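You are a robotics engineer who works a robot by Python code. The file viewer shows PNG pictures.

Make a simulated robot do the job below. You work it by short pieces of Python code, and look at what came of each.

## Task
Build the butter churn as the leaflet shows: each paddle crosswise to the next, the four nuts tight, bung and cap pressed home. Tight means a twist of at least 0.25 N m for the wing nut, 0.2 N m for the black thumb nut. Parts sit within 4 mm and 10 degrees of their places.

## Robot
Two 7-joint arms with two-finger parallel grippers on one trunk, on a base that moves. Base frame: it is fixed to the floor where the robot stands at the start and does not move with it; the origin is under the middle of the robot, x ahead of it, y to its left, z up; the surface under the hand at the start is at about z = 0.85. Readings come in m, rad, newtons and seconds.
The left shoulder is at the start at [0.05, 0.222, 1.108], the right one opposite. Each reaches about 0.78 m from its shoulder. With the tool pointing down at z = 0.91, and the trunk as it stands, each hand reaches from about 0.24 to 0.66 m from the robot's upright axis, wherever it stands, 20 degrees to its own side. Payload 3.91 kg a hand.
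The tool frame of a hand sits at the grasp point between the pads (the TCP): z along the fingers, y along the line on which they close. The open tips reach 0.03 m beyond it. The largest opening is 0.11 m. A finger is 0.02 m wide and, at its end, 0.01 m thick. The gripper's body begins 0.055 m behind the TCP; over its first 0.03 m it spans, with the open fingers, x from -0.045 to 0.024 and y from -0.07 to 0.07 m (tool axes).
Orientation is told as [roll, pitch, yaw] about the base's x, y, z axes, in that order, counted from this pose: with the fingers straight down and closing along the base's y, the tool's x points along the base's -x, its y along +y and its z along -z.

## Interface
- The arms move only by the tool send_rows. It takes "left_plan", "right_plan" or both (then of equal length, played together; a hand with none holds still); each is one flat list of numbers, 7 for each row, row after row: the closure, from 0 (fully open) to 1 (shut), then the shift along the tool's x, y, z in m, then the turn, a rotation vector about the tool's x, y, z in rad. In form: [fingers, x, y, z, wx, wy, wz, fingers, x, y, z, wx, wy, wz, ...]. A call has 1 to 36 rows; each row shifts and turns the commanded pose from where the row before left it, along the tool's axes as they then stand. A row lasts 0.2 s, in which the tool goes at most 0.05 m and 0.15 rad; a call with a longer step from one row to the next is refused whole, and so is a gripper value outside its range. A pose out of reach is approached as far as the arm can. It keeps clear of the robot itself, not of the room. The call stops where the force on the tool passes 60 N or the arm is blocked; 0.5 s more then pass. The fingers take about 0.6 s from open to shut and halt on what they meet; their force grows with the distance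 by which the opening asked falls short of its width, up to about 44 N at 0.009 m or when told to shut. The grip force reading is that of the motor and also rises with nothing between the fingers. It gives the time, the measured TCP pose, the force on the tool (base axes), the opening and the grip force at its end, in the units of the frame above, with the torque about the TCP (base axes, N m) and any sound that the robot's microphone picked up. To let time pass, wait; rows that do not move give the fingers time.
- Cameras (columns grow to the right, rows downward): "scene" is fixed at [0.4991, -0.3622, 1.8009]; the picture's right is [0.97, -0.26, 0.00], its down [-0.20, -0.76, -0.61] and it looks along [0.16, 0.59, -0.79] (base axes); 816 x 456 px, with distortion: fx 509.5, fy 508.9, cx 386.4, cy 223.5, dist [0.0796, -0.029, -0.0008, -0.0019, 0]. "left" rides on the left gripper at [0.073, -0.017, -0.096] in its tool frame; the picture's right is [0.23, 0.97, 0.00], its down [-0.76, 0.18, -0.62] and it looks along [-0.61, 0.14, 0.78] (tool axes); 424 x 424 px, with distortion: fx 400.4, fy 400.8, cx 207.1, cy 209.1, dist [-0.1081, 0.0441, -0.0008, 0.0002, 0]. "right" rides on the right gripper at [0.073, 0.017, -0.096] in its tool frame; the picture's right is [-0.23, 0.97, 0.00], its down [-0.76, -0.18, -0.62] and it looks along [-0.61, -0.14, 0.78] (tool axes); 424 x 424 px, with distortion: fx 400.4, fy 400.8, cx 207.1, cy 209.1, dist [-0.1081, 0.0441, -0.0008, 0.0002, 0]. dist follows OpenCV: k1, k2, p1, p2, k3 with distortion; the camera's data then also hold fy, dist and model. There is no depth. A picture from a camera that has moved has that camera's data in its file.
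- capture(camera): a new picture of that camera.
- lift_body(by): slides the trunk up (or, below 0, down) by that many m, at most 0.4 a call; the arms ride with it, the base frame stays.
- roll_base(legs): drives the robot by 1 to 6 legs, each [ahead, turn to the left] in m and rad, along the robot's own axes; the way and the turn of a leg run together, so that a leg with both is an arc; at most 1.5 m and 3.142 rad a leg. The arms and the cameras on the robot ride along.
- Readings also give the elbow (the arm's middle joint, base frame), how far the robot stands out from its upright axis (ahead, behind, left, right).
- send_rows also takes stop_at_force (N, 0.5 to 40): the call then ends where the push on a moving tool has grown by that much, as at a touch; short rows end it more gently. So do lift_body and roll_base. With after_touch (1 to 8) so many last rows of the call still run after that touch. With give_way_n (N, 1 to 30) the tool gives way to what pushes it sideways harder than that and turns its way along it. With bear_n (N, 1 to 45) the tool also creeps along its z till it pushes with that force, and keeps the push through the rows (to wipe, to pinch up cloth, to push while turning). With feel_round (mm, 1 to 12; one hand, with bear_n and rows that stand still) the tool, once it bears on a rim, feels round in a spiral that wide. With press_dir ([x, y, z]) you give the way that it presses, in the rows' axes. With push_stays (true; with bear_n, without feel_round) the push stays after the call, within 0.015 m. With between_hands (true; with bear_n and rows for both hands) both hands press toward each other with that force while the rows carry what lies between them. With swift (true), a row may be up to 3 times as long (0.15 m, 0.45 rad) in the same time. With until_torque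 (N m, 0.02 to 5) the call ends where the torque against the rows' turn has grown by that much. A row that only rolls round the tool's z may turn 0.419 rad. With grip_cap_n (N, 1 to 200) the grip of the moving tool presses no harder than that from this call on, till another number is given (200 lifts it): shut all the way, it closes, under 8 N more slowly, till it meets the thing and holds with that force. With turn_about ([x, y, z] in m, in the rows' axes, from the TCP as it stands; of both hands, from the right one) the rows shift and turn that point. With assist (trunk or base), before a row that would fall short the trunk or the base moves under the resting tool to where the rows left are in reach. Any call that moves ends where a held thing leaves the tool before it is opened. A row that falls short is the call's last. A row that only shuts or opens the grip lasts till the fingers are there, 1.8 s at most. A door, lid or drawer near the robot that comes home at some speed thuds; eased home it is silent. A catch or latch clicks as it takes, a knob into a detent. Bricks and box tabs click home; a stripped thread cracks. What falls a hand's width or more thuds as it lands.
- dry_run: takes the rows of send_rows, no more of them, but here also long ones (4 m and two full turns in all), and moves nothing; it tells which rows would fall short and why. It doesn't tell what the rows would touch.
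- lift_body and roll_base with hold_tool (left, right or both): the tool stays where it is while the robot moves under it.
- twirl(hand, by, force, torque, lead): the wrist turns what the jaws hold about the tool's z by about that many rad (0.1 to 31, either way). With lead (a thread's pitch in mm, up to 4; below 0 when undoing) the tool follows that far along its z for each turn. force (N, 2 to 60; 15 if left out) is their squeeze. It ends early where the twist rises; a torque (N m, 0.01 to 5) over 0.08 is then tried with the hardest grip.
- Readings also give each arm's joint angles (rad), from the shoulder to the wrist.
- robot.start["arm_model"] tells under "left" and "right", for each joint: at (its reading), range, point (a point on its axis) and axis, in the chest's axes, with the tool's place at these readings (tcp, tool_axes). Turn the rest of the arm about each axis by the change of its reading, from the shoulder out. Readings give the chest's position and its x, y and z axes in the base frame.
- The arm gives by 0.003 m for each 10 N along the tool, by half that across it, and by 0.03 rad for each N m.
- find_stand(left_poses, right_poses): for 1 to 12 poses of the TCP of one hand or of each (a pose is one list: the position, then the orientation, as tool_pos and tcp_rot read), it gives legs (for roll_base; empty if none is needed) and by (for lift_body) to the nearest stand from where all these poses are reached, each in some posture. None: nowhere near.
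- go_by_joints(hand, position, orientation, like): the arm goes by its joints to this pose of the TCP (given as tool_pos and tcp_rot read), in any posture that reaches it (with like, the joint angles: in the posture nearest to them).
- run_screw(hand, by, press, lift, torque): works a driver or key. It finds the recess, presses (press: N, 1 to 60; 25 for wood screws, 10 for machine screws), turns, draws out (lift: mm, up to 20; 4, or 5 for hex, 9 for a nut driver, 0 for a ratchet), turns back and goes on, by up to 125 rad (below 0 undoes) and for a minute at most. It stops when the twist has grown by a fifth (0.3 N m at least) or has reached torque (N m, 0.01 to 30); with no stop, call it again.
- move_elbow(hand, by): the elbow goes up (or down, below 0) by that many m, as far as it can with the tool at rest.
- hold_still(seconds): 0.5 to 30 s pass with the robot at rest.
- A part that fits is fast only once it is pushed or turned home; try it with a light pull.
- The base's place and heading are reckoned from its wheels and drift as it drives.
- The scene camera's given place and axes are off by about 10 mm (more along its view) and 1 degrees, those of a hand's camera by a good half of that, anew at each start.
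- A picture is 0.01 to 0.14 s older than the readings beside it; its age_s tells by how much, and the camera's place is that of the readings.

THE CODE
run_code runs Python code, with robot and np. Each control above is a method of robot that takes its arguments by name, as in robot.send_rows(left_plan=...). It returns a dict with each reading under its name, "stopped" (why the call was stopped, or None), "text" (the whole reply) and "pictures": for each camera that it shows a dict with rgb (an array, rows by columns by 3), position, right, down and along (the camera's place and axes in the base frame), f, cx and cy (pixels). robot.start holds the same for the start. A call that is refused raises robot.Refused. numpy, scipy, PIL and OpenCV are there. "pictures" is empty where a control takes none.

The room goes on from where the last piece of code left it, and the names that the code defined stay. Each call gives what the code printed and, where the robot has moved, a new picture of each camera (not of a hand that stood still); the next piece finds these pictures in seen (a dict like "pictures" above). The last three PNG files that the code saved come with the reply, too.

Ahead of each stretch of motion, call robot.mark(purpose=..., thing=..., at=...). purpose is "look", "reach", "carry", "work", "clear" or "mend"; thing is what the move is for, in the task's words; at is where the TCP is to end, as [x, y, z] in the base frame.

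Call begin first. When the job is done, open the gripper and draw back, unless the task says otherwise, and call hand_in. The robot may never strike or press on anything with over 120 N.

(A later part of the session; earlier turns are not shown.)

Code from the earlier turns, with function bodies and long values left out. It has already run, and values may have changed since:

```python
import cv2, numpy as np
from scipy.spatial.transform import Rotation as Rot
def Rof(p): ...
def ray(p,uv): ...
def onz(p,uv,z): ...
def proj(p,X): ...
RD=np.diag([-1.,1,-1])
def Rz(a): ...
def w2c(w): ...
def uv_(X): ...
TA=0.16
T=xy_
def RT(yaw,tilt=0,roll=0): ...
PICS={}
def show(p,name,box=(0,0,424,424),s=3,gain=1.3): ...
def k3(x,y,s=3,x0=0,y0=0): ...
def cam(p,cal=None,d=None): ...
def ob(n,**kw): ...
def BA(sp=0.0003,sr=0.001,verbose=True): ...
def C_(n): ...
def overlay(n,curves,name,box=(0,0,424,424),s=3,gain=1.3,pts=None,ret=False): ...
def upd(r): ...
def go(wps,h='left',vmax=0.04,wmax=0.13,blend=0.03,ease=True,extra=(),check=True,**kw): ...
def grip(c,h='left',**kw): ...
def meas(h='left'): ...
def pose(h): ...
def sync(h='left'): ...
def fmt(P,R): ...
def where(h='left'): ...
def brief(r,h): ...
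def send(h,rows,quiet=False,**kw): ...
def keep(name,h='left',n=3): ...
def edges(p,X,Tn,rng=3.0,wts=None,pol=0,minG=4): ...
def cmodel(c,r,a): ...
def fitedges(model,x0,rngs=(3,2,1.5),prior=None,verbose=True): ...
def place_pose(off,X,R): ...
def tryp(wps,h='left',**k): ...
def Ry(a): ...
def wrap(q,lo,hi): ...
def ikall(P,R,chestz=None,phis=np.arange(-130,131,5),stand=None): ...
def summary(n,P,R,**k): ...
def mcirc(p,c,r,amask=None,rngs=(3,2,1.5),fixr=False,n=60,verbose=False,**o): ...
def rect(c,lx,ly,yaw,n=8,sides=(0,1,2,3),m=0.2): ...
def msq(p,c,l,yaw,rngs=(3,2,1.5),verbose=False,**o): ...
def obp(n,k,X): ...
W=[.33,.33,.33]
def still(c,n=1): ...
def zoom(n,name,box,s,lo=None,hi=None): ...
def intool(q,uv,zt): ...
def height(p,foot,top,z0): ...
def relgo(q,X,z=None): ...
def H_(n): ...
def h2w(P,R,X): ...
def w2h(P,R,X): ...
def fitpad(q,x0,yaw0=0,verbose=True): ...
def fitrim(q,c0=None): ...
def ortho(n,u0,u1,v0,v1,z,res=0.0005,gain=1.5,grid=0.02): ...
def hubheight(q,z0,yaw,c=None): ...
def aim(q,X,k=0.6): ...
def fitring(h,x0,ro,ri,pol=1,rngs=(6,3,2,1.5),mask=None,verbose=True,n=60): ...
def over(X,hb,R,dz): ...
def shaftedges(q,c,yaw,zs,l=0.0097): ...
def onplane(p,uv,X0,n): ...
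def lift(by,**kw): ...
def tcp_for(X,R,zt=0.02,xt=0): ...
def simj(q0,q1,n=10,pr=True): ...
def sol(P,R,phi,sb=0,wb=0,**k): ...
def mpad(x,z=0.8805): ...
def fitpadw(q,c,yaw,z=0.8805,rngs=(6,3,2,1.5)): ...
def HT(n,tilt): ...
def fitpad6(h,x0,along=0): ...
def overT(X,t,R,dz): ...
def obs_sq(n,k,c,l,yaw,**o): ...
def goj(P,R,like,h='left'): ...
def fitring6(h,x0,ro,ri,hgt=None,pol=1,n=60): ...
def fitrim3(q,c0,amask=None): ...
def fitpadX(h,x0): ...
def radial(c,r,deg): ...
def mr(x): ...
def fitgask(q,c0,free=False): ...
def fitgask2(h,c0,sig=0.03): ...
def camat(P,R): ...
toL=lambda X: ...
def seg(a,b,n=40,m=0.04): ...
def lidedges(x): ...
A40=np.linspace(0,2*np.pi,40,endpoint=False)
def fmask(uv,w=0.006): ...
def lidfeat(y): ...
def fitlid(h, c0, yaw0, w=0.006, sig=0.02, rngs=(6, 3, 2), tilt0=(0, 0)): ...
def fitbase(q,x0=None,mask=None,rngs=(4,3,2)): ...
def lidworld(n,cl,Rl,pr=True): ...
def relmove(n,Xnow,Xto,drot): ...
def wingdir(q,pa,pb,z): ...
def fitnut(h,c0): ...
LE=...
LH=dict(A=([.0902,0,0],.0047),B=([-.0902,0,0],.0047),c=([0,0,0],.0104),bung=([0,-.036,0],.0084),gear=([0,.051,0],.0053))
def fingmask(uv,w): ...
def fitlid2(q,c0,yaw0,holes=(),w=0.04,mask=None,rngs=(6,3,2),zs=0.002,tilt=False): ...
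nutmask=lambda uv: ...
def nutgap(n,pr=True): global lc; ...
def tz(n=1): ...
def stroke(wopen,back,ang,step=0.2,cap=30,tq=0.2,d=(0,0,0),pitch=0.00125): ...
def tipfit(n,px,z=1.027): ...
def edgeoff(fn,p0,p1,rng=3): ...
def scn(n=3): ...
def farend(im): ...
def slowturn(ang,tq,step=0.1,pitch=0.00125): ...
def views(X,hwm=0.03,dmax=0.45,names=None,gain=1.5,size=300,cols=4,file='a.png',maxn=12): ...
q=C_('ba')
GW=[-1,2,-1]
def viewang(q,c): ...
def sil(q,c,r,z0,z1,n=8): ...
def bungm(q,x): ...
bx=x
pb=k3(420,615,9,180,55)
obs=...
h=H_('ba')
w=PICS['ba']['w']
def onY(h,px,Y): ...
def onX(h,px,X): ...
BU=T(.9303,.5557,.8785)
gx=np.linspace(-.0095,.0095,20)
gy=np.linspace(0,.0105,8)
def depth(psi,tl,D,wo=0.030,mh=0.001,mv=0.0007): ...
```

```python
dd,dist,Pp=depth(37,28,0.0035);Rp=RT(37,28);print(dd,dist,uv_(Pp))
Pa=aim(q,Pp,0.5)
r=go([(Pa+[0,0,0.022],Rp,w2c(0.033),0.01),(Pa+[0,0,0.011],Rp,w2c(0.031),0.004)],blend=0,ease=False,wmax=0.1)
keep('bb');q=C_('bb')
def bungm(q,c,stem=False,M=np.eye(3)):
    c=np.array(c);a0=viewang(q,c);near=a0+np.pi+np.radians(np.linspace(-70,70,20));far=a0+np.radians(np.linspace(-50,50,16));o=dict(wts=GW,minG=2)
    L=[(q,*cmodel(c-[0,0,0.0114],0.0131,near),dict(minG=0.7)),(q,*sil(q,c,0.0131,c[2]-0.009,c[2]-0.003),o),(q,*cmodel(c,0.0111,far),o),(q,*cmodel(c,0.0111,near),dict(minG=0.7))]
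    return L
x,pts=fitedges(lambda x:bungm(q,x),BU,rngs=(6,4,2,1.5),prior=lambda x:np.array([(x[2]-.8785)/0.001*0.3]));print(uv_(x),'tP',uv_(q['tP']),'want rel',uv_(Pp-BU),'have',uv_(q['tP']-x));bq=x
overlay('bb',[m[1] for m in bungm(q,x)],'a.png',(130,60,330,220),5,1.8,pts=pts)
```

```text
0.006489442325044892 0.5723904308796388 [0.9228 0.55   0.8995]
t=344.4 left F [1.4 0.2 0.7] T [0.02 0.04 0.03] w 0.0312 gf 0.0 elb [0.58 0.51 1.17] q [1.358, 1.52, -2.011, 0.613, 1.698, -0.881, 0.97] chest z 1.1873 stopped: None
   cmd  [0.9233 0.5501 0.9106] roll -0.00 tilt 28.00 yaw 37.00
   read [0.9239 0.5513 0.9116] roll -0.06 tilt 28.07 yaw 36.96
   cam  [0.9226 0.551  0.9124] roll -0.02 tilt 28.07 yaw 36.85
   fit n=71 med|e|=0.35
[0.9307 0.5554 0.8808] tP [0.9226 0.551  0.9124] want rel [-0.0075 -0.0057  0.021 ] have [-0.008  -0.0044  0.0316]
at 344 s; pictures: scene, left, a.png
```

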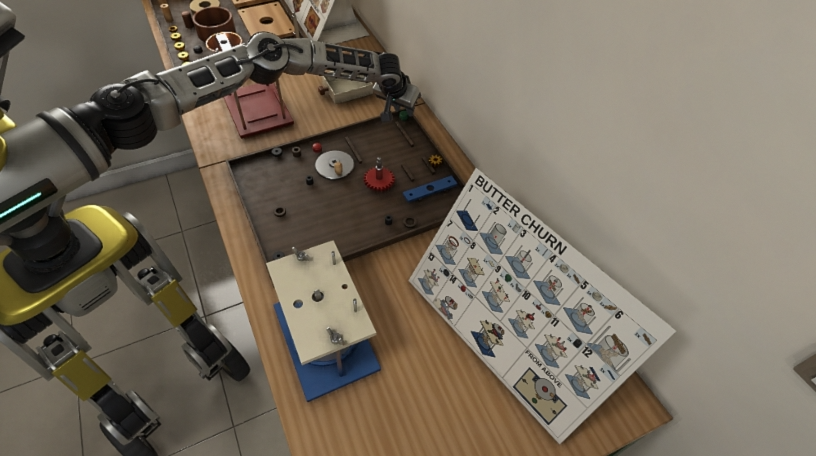

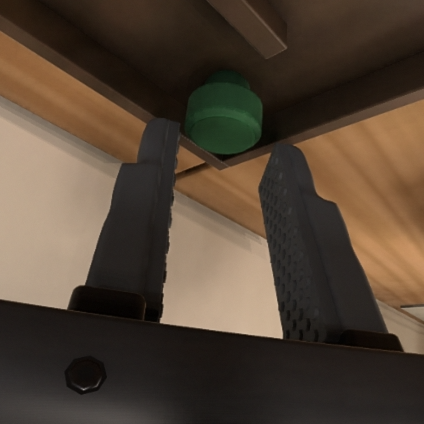

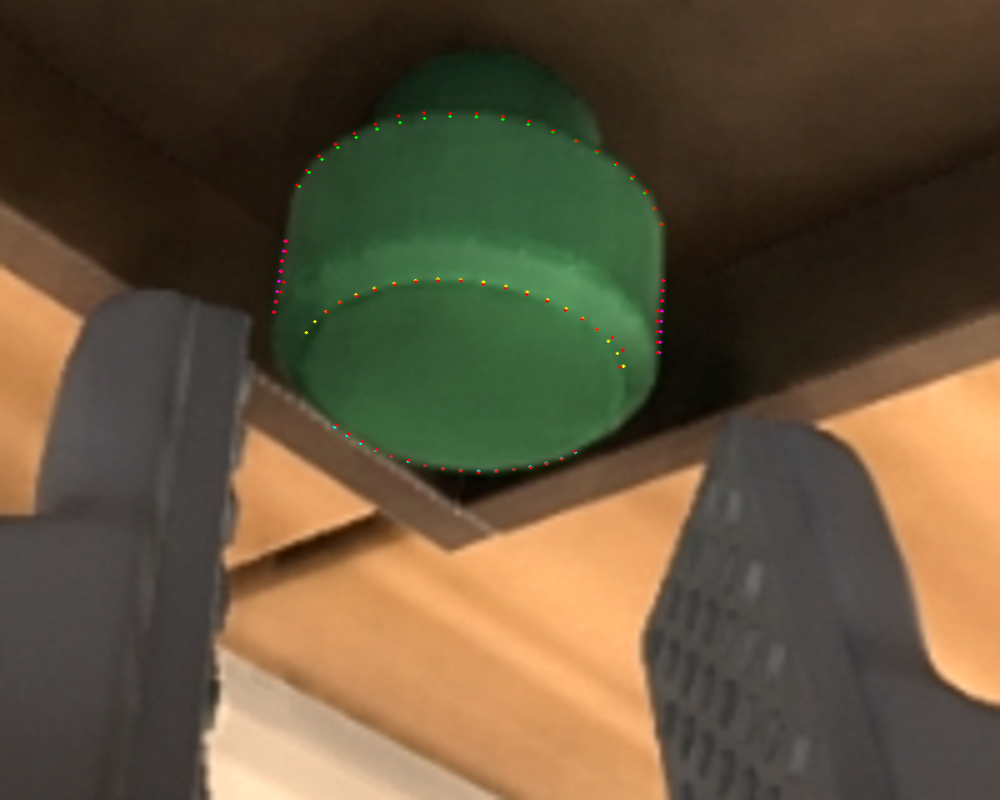

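```python
P,R=pose('left');d=T(0.0009,-0.0010,0)
r=go([(P+d+[0,0,-0.002],R,w2c(0.031),0.002),(P+d+[0,0,-0.0115],R,w2c(0.031),0.0025)],blend=0,ease=False,stop_at_force=3)
keep('bc');q=C_('bc');x,pts=fitedges(lambda x:bungm(q,x),bq-[0,0,0.001],rngs=(6,4,2,1.5));print(uv_(x),'have',uv_(q['tP']-x),'in hand',RD@q['tR'].T@(x-q['tP']));bq=x
overlay('bc',[],'a.png',(130,60,330,220),5,1.8,pts=pts)
```

```text
t=346.0 left F [ 0.4  0.5 -0.3] T [ 0.    0.01 -0.04] w 0.0311 gf 0.0 elb [0.58 0.5  1.17] q [1.288, 1.484, -2.032, 0.572, 1.789, -0.841, 0.955] chest z 1.1873 stopped: None
   cmd  [0.9242 0.5491 0.8991] roll -0.00 tilt 28.00 yaw 37.00
   read [0.9242 0.5493 0.8995] roll -0.06 tilt 28.07 yaw 36.96
   cam  [0.9227 0.5497 0.9008] roll -0.17 tilt 28.09 yaw 37.09
   fit n=71 med|e|=0.38
[0.9302 0.556  0.8805] have [-0.0075 -0.0064  0.0203] in hand [-0.0009  0.0006 -0.0225]
at 346 s; pictures: scene, left, a.png
```

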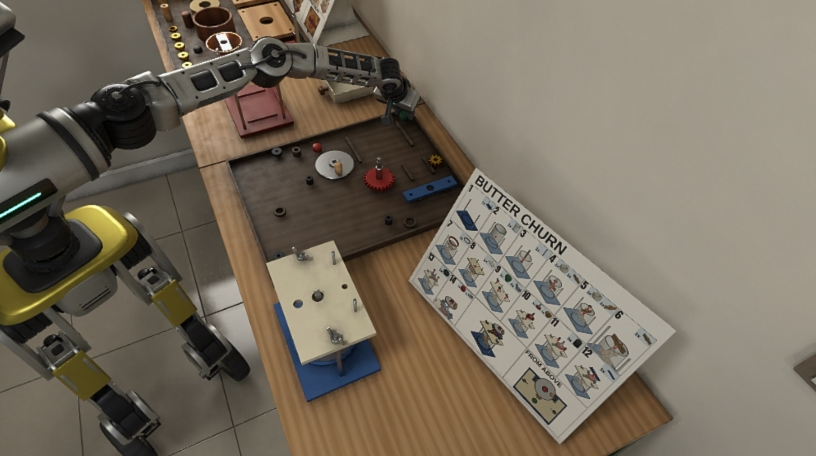

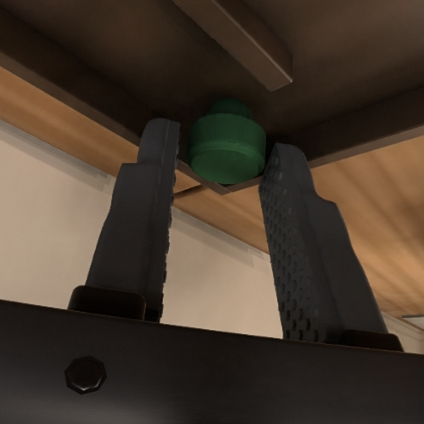

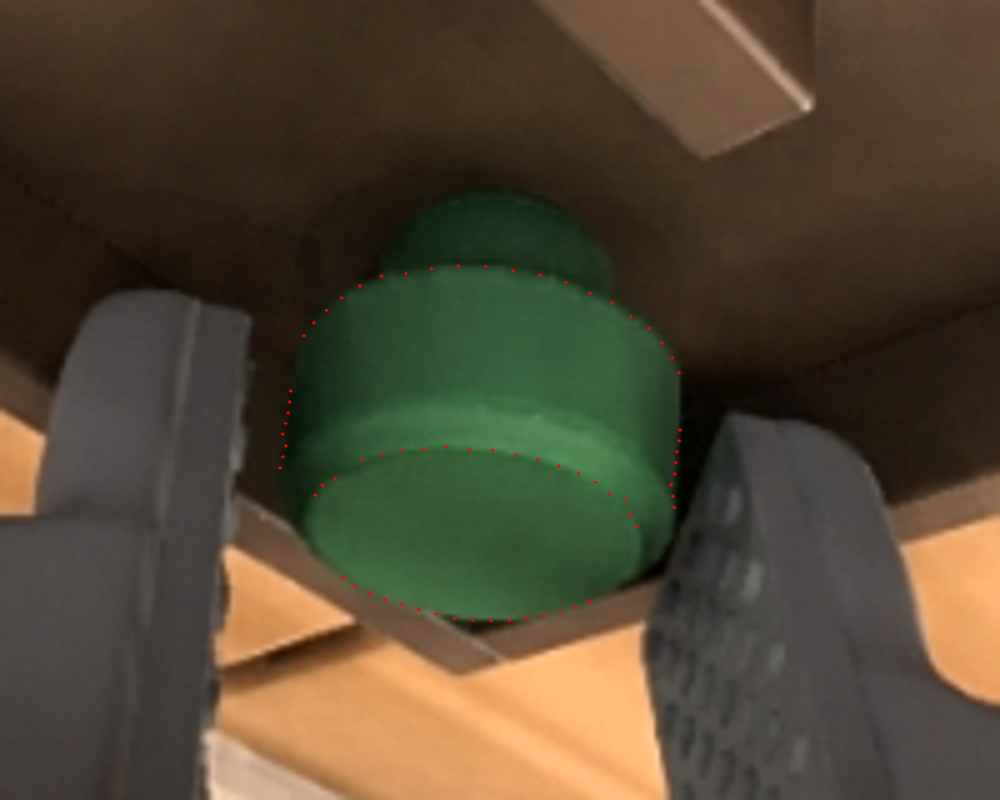

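```python
P,R=pose('left');dl=R.T@np.array([0,0,-0.0008])+[0,0.0004,0]
r=send('left',[[w2c(0.028),*dl,0,0,0],[1.0,0,0,0,0,0,0],[1.0,0,0,0,0,0,0]],grip_cap_n=200)
assert 0.021<r['left_grip_width']<0.028
P,R=pose('left')
LCN=T(.5093,.0222,1.0142);LYN=TA+np.radians(-89.6);BH=LCN+Rz(LYN)@[0,-.036,0];print(uv_(BH))
robot.mark(purpose='carry',thing='bung',at=list(BH+[0,0,0.033]))
r=go([(P+[0,0,0.04],R,1.0,0.015)],blend=0)
keep('bd');h=HT('bd',28)
def bungfit(h,c0,rngs=(5,3,2,1.5),stem=True):
    def m(y):
        Rm=Rot.from_rotvec([y[3]*30,y[4]*30,0]).as_matrix();c=np.array(c0);L=bungm(h,c)
        L=[L[0],L[2],L[3]]
        if stem:
            a0=viewang(h,c);L.append((h,*cmodel(c-[0,0,0.0205],0.008,a0+np.pi+np.radians(np.linspace(-55,55,14))),dict(wts=GW,minG=1.5)))
        return [(p,(X-c)@Rm.T+y[:3],Tn@Rm.T,o) for p,X,Tn,o in L]
    y,pts=fitedges(m,[*c0,0,0],rngs=rngs,prior=lambda y:y[3:]*30/0.05*0.3);return y[:3],np.degrees(y[3:]*30),pts
hc=HT('bc',28);c0=hc['tR']@C_('bc')['tR'].T@(bq-C_('bc')['tP'])
b0,t0,pts=bungfit(hc,c0);print('on tray',b0,t0)
b1,t1,pts=bungfit(h,b0+[0,-0.0005,0.0008]);print('in hand',b1,t1)
overlay(h,[],'a.png',(130,60,330,220),5,1.8,pts=pts)
```

```text
t=347.0 left F [ 0.4 -0.2 -0.2] T [-0.   -0.01  0.01] w 0.024 gf 44.0 elb [0.58 0.5  1.17] q [1.285, 1.484, -2.032, 0.571, 1.792, -0.84, 0.955] chest z 1.1873 stopped: None
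[0.4733 0.0219 1.0142]
t=348.3 left F [ 0.1 -0.1 -0.6] T [-0.01  0.01 -0.03] w 0.024 gf 43.8 elb [0.58 0.52 1.18] q [1.447, 1.573, -1.909, 0.667, 1.527, -0.979, 0.984] chest z 1.1873 stopped: None
   cmd  [0.924  0.5494 0.9383] roll -0.00 tilt 28.00 yaw 37.00
   read [0.9246 0.5509 0.9388] roll 0.00 tilt 28.02 yaw 37.01
   cam  [0.9223 0.5512 0.9383] roll -0.06 tilt 28.03 yaw 37.05
   fit n=71 med|e|=0.26
on tray [ 0.0075  0.0001 -0.0188] [-0.3198  1.4401]
   fit n=69 med|e|=0.25
in hand [ 0.0081  0.0002 -0.0178] [-0.3286  1.514 ]
at 348 s; pictures: scene, left, a.png
```

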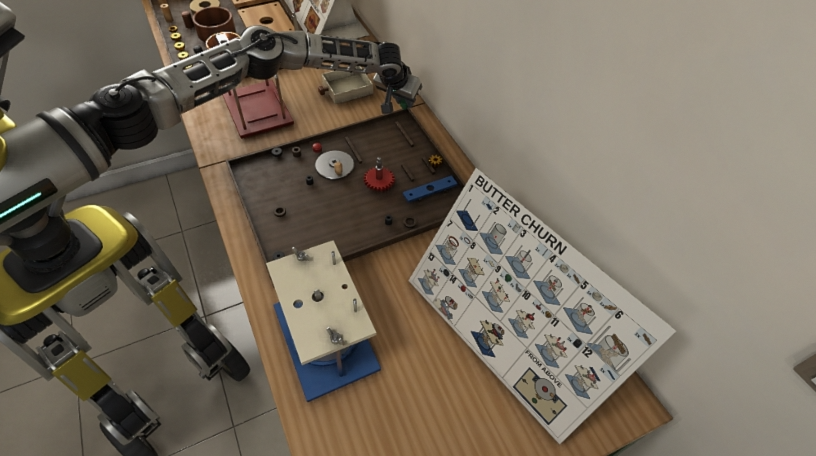

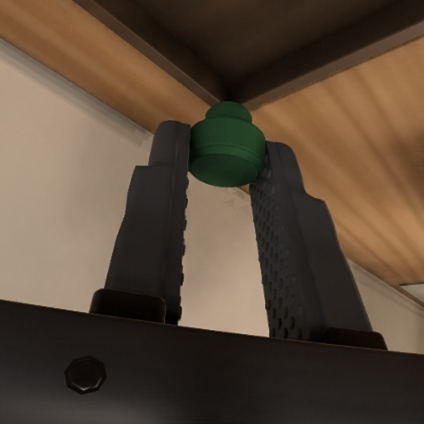

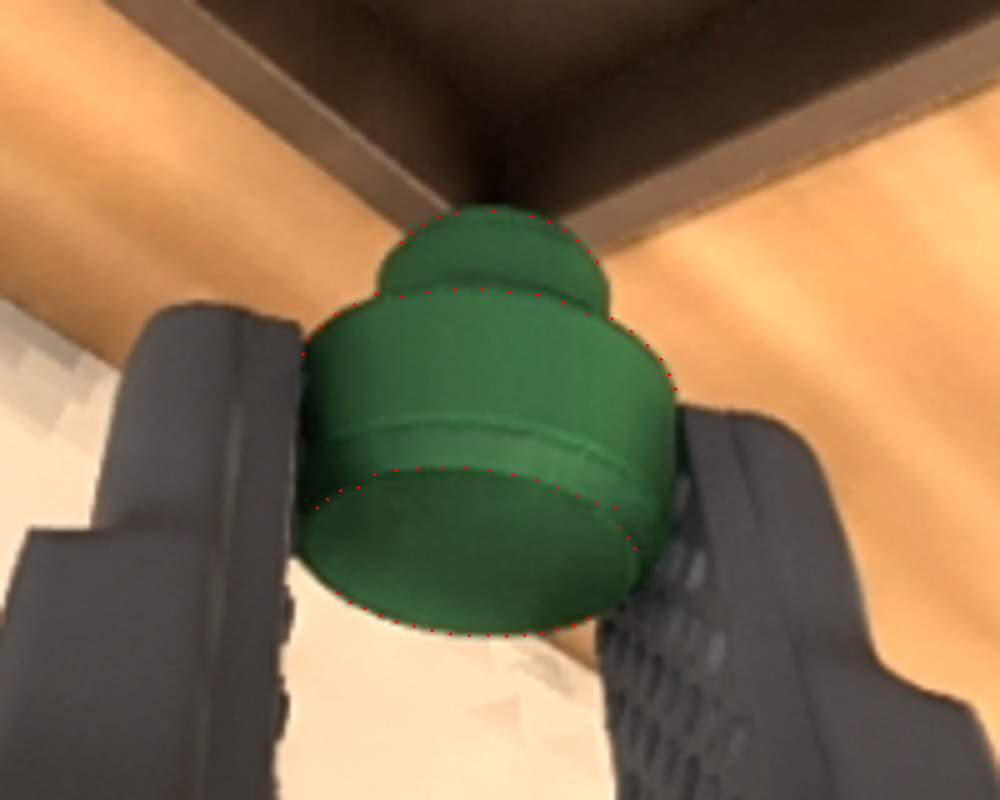

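```python
P,R=pose('left');Rt=RT(15,28)
tb=h['tR'].T@(b1+[0.001,0,-0.0007]);print(tb)      # bung's top centre, tool axes
Pt=BH+[0,0,0.022+0.005]-Rt@tb;print(uv_(Pt))
wps=[(T(.84,.47,1.05),RT(32,28),1.0),(T(.56,.20,1.115),RT(20,28),1.0),(Pt+[0,0,0.04],Rt,1.0),(Pt,Rt,1.0,0.012)]
r=go(wps)
keep('be');q=C_('be');h=HT('be',28);b2,t2,pts=bungfit(h,b1);print('in hand',b2,t2)
overlay('be',[cmodel(BH,0.0084,A40)[0]],'a.png',s=2.5,gain=1.1,pts=pts)
```

```text
[0.0007 0.0002 0.0206]
[0.4646 0.0194 1.0597]
NOT MOVED 24 left hand would fall short: row 20, 21, 24 (row 20: joint 1, 2 at its end (1 is at the shoulder); short by 0.006 m and 0.0 rad; another posture of the arm reaches the last pose; with assist the robot looks for a place from which the rows are in reach)
Traceback (most recent call last):
  File "code158", line 5, in <module>
    r=go(wps)
  File "code18", line 21, in go
    print('NOT MOVED',len(rows),d['text']); raise RuntimeError('dry run')
                                            ^^^^^^^^^^^^^^^^^^^^^^^^^^^^^
RuntimeError: dry run
at 348 s; pictures: scene
```

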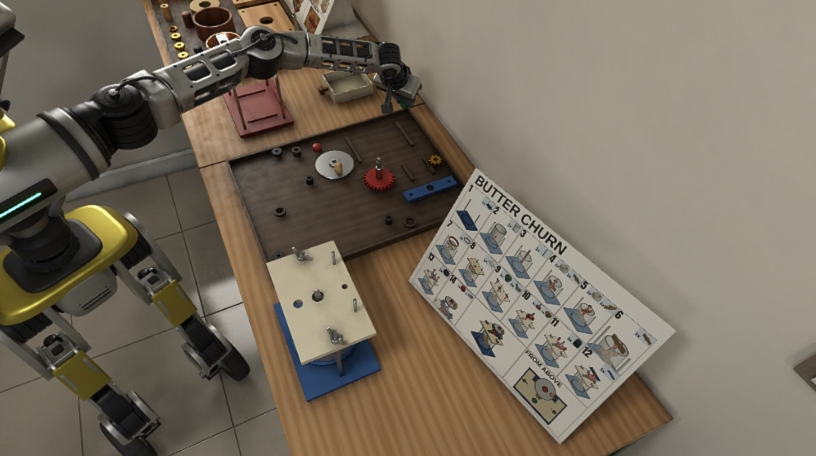

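```python
for psi in (15,-30,-60,-90):
  Rt=RT(psi,28);Pt=BH+[0,0,0.027]-Rt@tb
  summary('psi%d'%psi,Pt,Rt)
  for mid in ([(T(.84,.47,1.03),RT(32,28),1.0),(T(.56,.20,1.10),RT((20+psi)/2,28),1.0)],[(T(.84,.42,1.02),RT(25,28),1.0),(T(.70,.20,1.06),RT((20+psi)/2,28),1.0),(T(.58,.06,1.115),Rt,1.0)],[(T(.82,.45,1.0),RT(20,28),1.0),(T(.55,.24,1.07),RT((20+2*psi)/3,28),1.0),(T(.46,.13,1.095),Rt,1.0)]):
    print(psi,end=' ');tryp(mid+[(Pt+[0,0,0.035],Rt,1.0),(Pt,Rt,1.0,0.012),(Pt-[0,0,0.015],Rt,1.0,0.012)])
```

```text
psi15    | flip none | norm phi 35..85 best 60 m=0.38 q=[2.1, 0.5, -2.1, 1.7, 1.7, -1.6, 2.5] ez=1.31
15 24 every row is in reach
15 25 every row is in reach
15 25 every row is in reach
psi-30   | flip phi 55..70 best 65 m=0.11 q=[-1.0, 2.5, 1.0, 2.0, 1.4, -1.4, 1.9] ez=1.31 | norm phi 40..105 best 70 m=0.51 q=[2.1, 0.7, -2.0, 2.0, 1.4, -1.5, 1.8] ez=1.29
-30 24 every row is in reach
-30 24 every row is in reach
-30 25 every row is in reach
psi-60   | flip phi 45..75 best 65 m=0.26 q=[-0.9, 2.3, 0.9, 2.1, 1.4, -1.1, 1.3] ez=1.31 | norm phi 50..130 best 70 m=0.42 q=[2.2, 0.9, -2.1, 2.1, 1.4, -1.2, 1.3] ez=1.29
-60 25 every row is in reach
-60 25 every row is in reach
-60 24 every row is in reach
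psi-90   | flip phi 40..80 best 65 m=0.36 q=[-0.8, 2.2, 0.8, 2.1, 1.6, -0.8, 0.6] ez=1.31 | norm phi 60..130 best 80 m=0.46 q=[2.0, 1.1, -2.0, 2.1, 1.5, -1.1, 0.6] ez=1.25
-90 27 every row is in reach
-90 28 every row is in reach
-90 27 every row is in reach
at 348 s; pictures: scene
```

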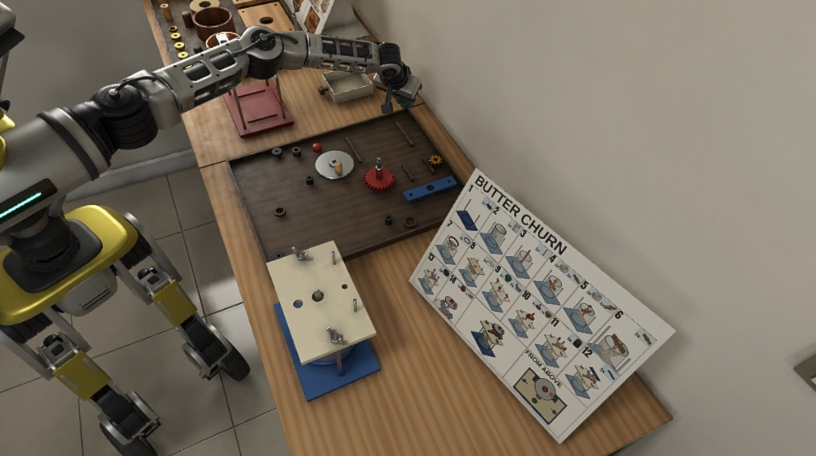

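```python
Rt=RT(10,28);Pt=BH+[0,0,0.027]-Rt@tb
r=go([(T(.82,.46,1.01),RT(25,28),1.0),(T(.56,.25,1.075),RT(16,28),1.0),(T(.47,.13,1.10),Rt,1.0),(Pt+[0,0,0.035],Rt,1.0),(Pt,Rt,1.0,0.012)])
keep('be');q=C_('be');h=HT('be',28);b2,t2,pts=bungfit(h,b1);print('in hand',b2,t2)
overlay('be',[cmodel(BH,0.0084,A40)[0]],'a.png',s=2.5,gain=1.1,pts=pts)
```

```text
t=353.4 left F [ 0.3 -0.1 -0.6] T [-0.03  0.04 -0.03] w 0.0241 gf 43.6 elb [0.53 0.25 1.29] q [1.979, 0.525, -1.986, 1.73, 1.562, -1.689, 2.403] chest z 1.1913 stopped: None
   cmd  [0.4644 0.0202 1.0597] roll -0.00 tilt 28.00 yaw 10.00
   read [0.4631 0.0212 1.058 ] roll -0.06 tilt 27.90 yaw 10.03
   cam  [0.4641 0.0212 1.0577] roll -0.12 tilt 28.06 yaw 10.11
   fit n=69 med|e|=0.29
in hand [ 0.0084 -0.     -0.0182] [-0.4555  1.7125]
at 353 s; pictures: scene, left, a.png
```

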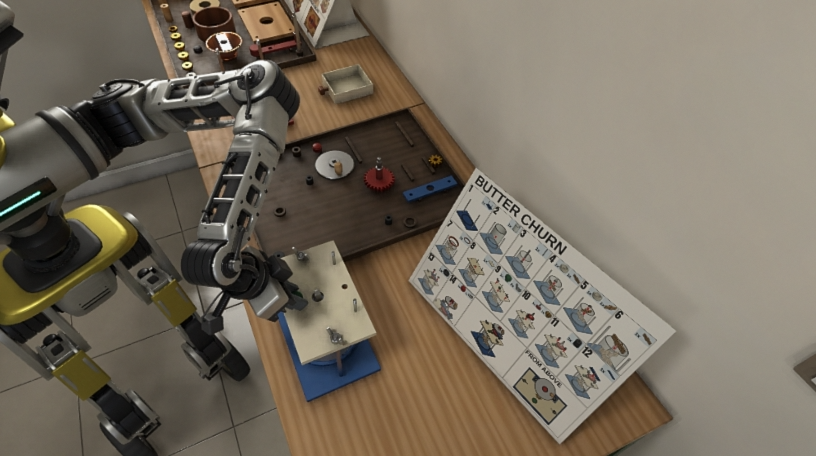

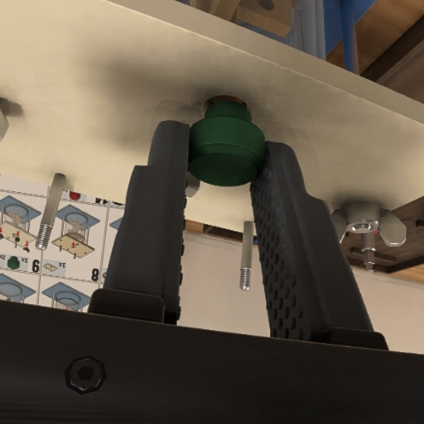

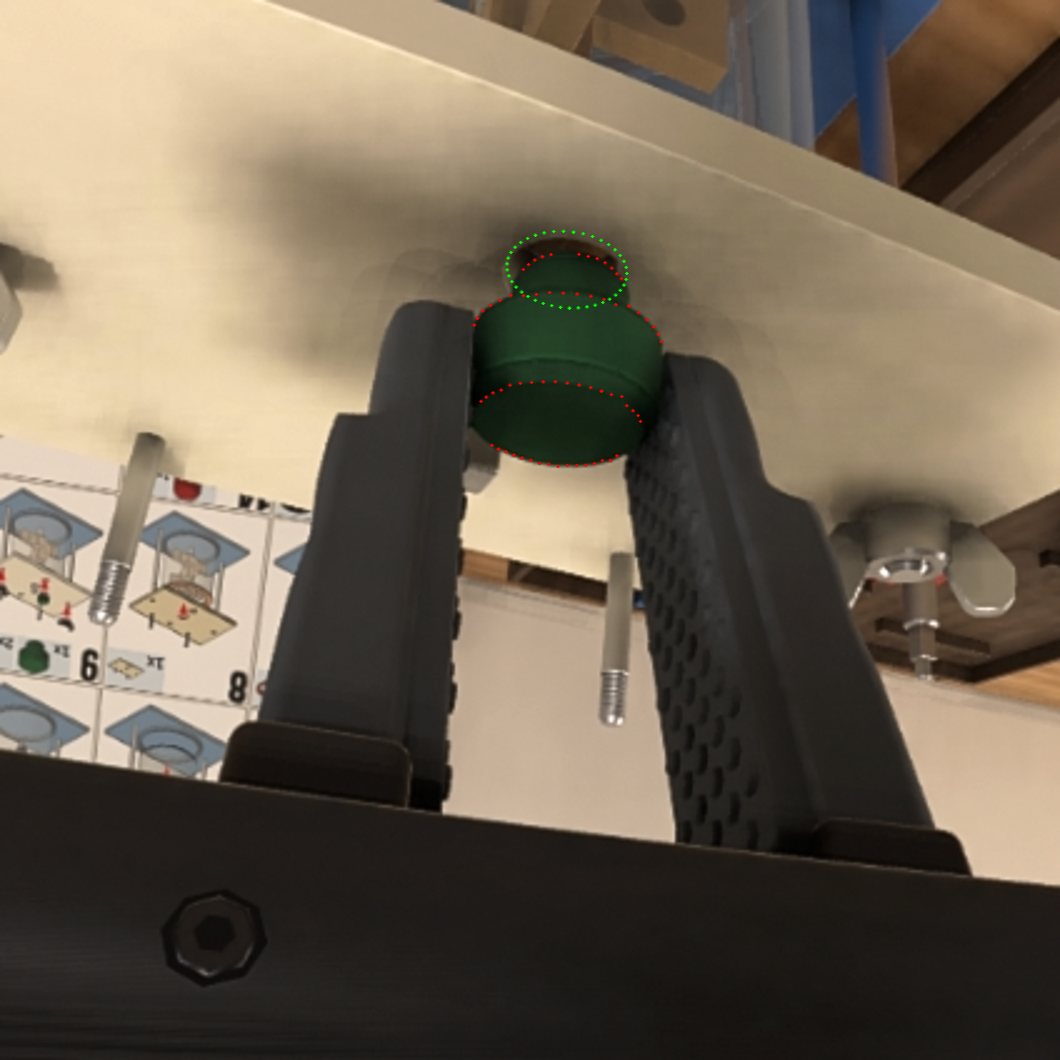

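```python
def fitlid3(q,c0,yaw0,holes=(),studs=(),w=0.04,mask=None,rngs=(5,3,2),zs=0.002,sides=(0,1,2,3),hmask=None,sz=(0.006,0.026),sr=0.003):
    y0=np.r_[c0,yaw0/10]
    def feats(y):
        Rm=Rz(y[3]*10);L=[]
        for i in sides: L.append((LE[i][0]@Rm.T+y[:3],LE[i][1]@Rm.T,dict(minG=2.5)))
        for k in holes: L.append((*cmodel(Rm@LH[k][0]+y[:3],LH[k][1],A40),dict(wts=W,pol=1,minG=2.5)))
        for s in studs:
            c=Rm@[s*0.053,0.051,0]+y[:3];L.append((*sil(q,c,sr,c[2]+sz[0],c[2]+sz[1],10),dict(minG=2)))
        return L
    K=[]
    for j,(X,Tn,o) in enumerate(feats(y0)):
        uv=proj(q,X);Xc=(X-q['position'])@Rof(q)
        k=fingmask(uv,w)&(Xc[:,2]>0.04)&(np.abs(Xc[:,:2]).max(1)<0.7*Xc[:,2])
        if mask is not None: k&=mask(uv)
        K.append(k)
    m=lambda y:[(q,X[k],Tn[k],o) for (X,Tn,o),k in zip(feats(y),K) if k.sum()>2]
    y,pts=fitedges(m,y0,rngs=rngs,prior=lambda y:np.r_[(y[2]-c0[2])/zs*0.3])
    print('lid',uv_(y[:3]),np.degrees(y[3]*10-TA).round(2));return y[:3],Rz(y[3]*10),pts
bm=lambda uv:~((np.abs(uv[:,0]-227)<42)&(uv[:,1]>112)&(uv[:,1]<200))&~((np.abs(uv[:,0]-227)<19)&(uv[:,1]>103)&(uv[:,1]<200))
l_,lR,pts=fitlid3(q,LCN,LYN,['bung'],(1,-1),w=0.024,mask=bm)
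BH2=l_+lR@LH['bung'][0];bb_=q['tP']+q['tR']@(h['tR'].T@b2)
print('hole',uv_(BH2),'bung top',uv_(bb_),'diff',uv_(BH2-bb_))
overlay('be',[cmodel(BH2,0.0084,A40)[0],cmodel(bb_-[0,0,0.0205],0.008,A40)[0]],'a.png',(195,85,260,135),14,1.8)
overlay('be',[],'b.png',s=2.2,gain=1.1,pts=pts)
```

```text
fit n=172 med|e|=0.19
lid [0.5108 0.0219 1.0142] -89.41
hole [0.4748 0.0215 1.0142] bung top [0.4723 0.0226 1.0395] diff [ 0.0025 -0.0011 -0.0253]
at 353 s; pictures: a.png, b.png
```

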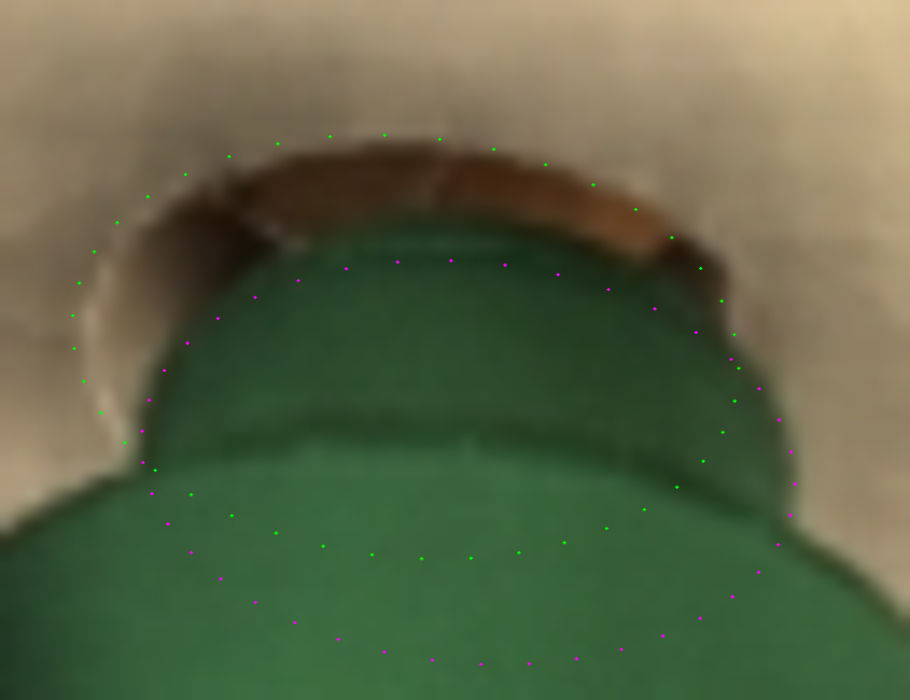

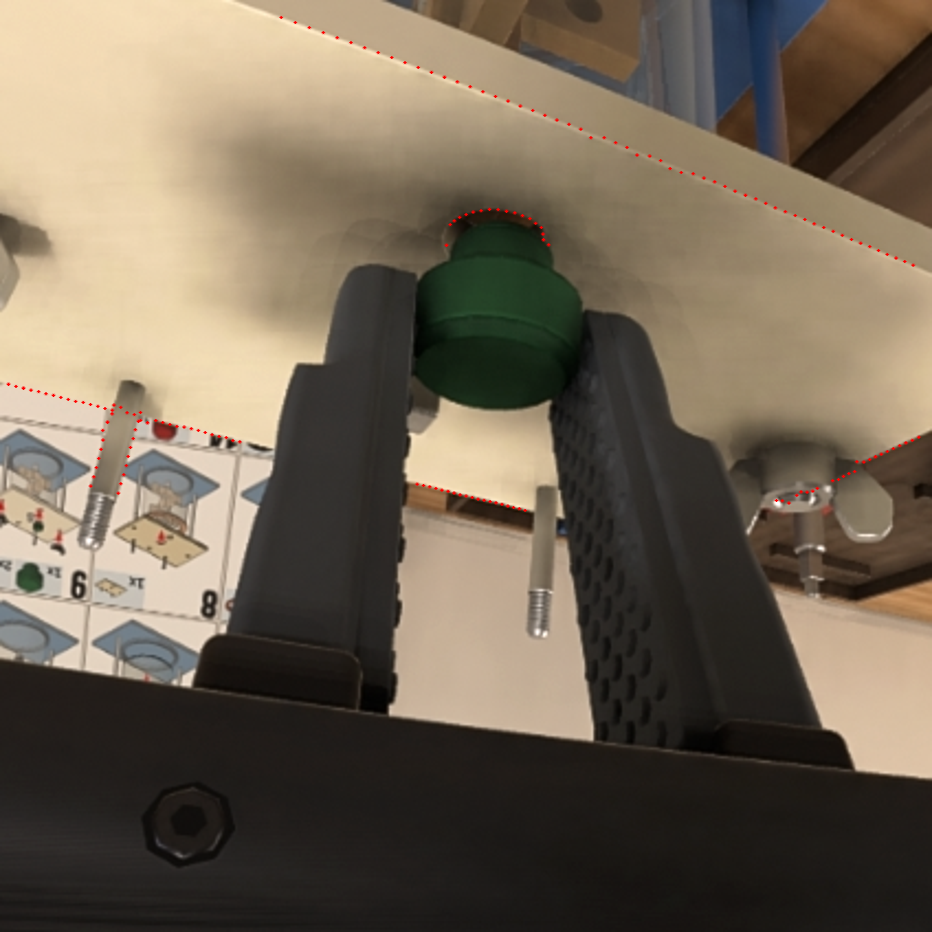

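```python
P,R=pose('left');d=T(0.0019,-0.0011,0)
r=go([(P+d+[0,0,-0.0005],R,1.0,0.0012),(P+d+[0,0,-0.016],R,1.0,0.002)],blend=0,ease=False,stop_at_force=4)
keep('bf');q=C_('bf');h=HT('bf',28);b3,t3,pts=bungfit(h,b2,stem=False);print('in hand',b3,t3)
l_,lR,pts=fitlid3(q,l_,LYN,[],(1,-1),w=0.024,mask=bm)
BH2=l_+lR@LH['bung'][0];bb_=q['tP']+q['tR']@(h['tR'].T@b2)
print('hole',uv_(BH2),'bung top',uv_(bb_),'diff',uv_(BH2-bb_))
overlay('bf',[cmodel(BH2,0.0084,A40)[0]],'a.png',(170,85,290,195),8,1.8)
```

```text
t=355.3 left F [ 1.2  2.2 -0.3] T [ 0.07 -0.04  0.01] w 0.0241 gf 43.9 elb [0.53 0.24 1.28] q [1.967, 0.524, -1.99, 1.723, 1.553, -1.686, 2.402] chest z 1.1912 stopped: stopped in row 7 (left hand): the force on the tool changed by as much as was asked; the commanded pose now lies on the row's line, as far along as the tool got
    stopped in row 7 (left hand): the force on the tool changed by as much as was asked; the commanded pose now lies on the row's line, as far along as the tool got
   cmd  [0.4651 0.0196 1.0527] roll 0.28 tilt 28.18 yaw 9.92
   read [0.4656 0.0194 1.052 ] roll 0.29 tilt 28.19 yaw 9.91
   cam  [0.4646 0.0199 1.0535] roll 0.28 tilt 28.18 yaw 9.93
   fit n=56 med|e|=0.23
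in hand [ 0.008  -0.0001 -0.018 ] [-1.1689  1.5112]
   fit n=152 med|e|=0.14
lid [0.5095 0.0215 1.0148] -89.57
hole [0.4735 0.0213 1.0148] bung top [0.4728 0.0214 1.0352] diff [ 0.0007 -0.0002 -0.0204]
at 355 s; pictures: scene, left, a.png
```

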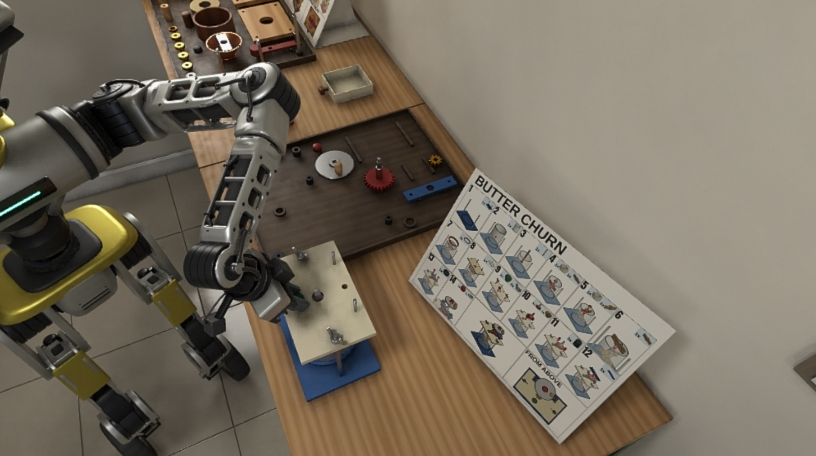

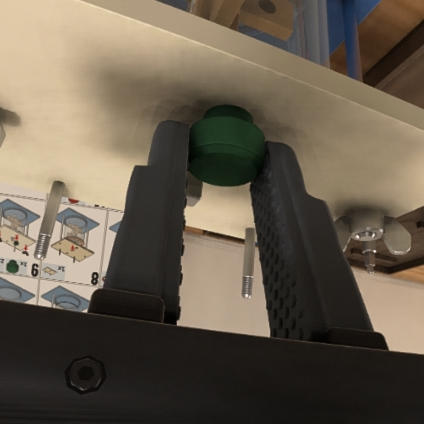

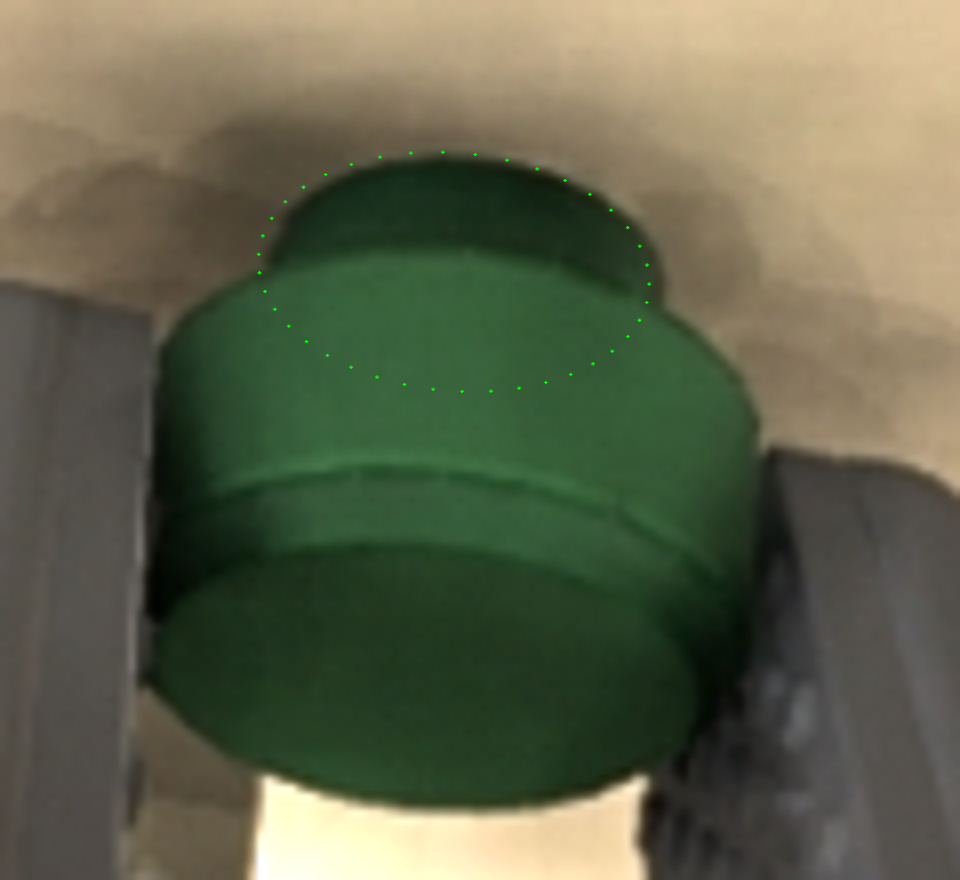

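```python
P,R=pose('left');dn=list(R.T@np.array([0,0,-1.0]))
robot.mark(purpose='work',thing='bung',at=list(P-[0,0,0.009]))
dl=R.T@T(0.0003,0.0003,0)
r=send('left',[[1.0,*dl,0,0,0]]+still(1.0,11),bear_n=20,press_dir=dn);where();print(r['left_mean force'])
def bungstate(n):
    global l_
    keep(n);q=C_(n);h=HT(n,28);b3,t3,pts=bungfit(h,b2,stem=False);print('in hand',b3,t3)
    l_,lR,p2=fitlid3(q,l_,LYN,[],(1,-1),w=0.024,mask=bm)
    BH2=l_+lR@LH['bung'][0];bb_=q['tP']+q['tR']@(h['tR'].T@b3)
    print('hole',uv_(BH2),'bung top',uv_(bb_),'diff',uv_(BH2-bb_))
    overlay(n,[cmodel(BH2,0.013,A40)[0]],'a.png',(170,85,290,195),8,1.8,pts=pts)
bungstate('bg')
```

```text
t=357.9 left F [ 3.8  5.1 20.2] T [ 0.26 -0.14  0.03] w 0.0242 gf 44.3 elb [0.53 0.24 1.28] q [1.95, 0.518, -1.991, 1.723, 1.534, -1.682, 2.414] chest z 1.1903 stopped: None
    heard: snap
   cmd  [0.4656 0.0202 1.0472] roll -0.15 tilt 28.75 yaw 10.31
   read [0.467  0.0198 1.0475] roll -0.11 tilt 28.82 yaw 10.31
   cam  [0.4642 0.0205 1.0469] roll -0.19 tilt 28.68 yaw 10.30
[1.9, 4.61, 17.14]
   fit n=56 med|e|=0.30
in hand [ 0.0069 -0.0002 -0.0173] [-1.08    1.7696]
   fit n=158 med|e|=0.19
lid [0.5096 0.0221 1.0141] -89.43
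hole [0.4736 0.0217 1.0141] bung top [0.4712 0.0215 1.0296] diff [ 0.0024  0.0002 -0.0156]
at 358 s; pictures: scene, left, a.png
```

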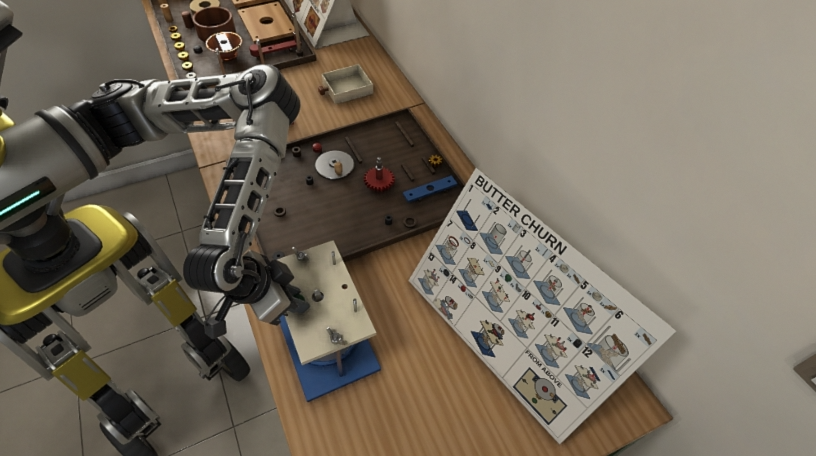

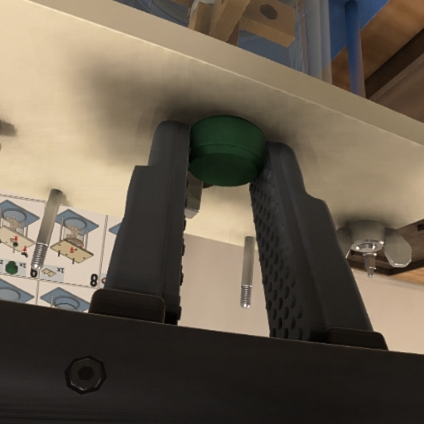

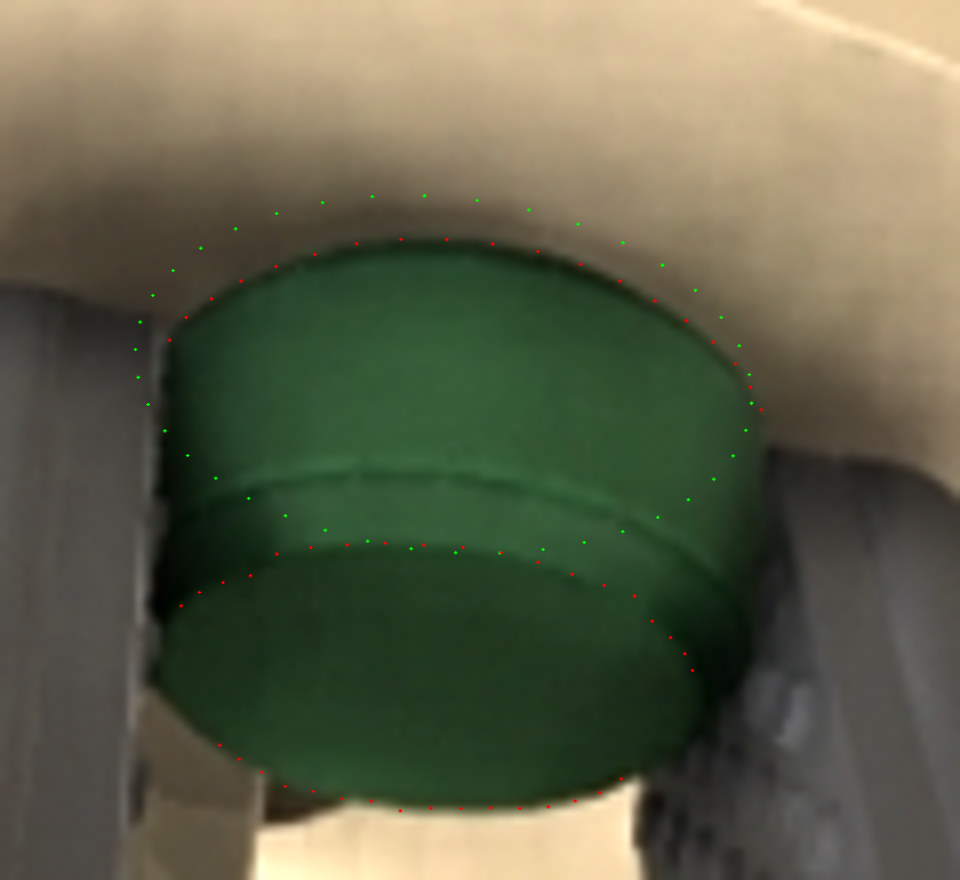

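```python
r=upd(robot.hold_still(seconds=0.5));brief(r,'left');sync()
P,R=pose('left')
r=go([(P+[0,0,0.004],R,1.0,0.0008)],blend=0,ease=False,stop_at_force=5)
bungstate('bh')
```

```text
t=358.4 left F [ 3.4  4.1 20.1] T [ 0.23 -0.14  0.03] w 0.0242 gf 44.1 elb [0.53 0.24 1.28] q [1.95, 0.518, -1.991, 1.723, 1.532, -1.682, 2.416] chest z 1.1903 stopped: None
t=359.3 left F [ 0.4  3.1 -0.6] T [ 0.13 -0.03  0.02] w 0.0244 gf 43.8 elb [0.53 0.24 1.28] q [1.948, 0.522, -1.984, 1.721, 1.539, -1.689, 2.409] chest z 1.1897 stopped: stopped in row 2 (left hand): the force on the tool changed by as much as was asked; the commanded pose now lies on the row's line, as far along as the tool got
    stopped in row 2 (left hand): the force on the tool changed by as much as was asked; the commanded pose now lies on the row's line, as far along as the tool got
   cmd  [0.4657 0.0202 1.0474] roll 0.26 tilt 28.40 yaw 10.05
   read [0.4673 0.0196 1.0476] roll 0.29 tilt 28.36 yaw 10.03
   cam  [0.4641 0.0208 1.0471] roll 0.23 tilt 28.44 yaw 10.07
   fit n=57 med|e|=0.27
in hand [ 0.0073 -0.0001 -0.0176] [-1.2126  1.6985]
   fit n=158 med|e|=0.20
lid [0.5093 0.0223 1.0142] -89.34
hole [0.4733 0.0219 1.0142] bung top [0.4714 0.0221 1.0296] diff [ 0.0019 -0.0002 -0.0154]
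at 359 s; pictures: scene, a.png
```

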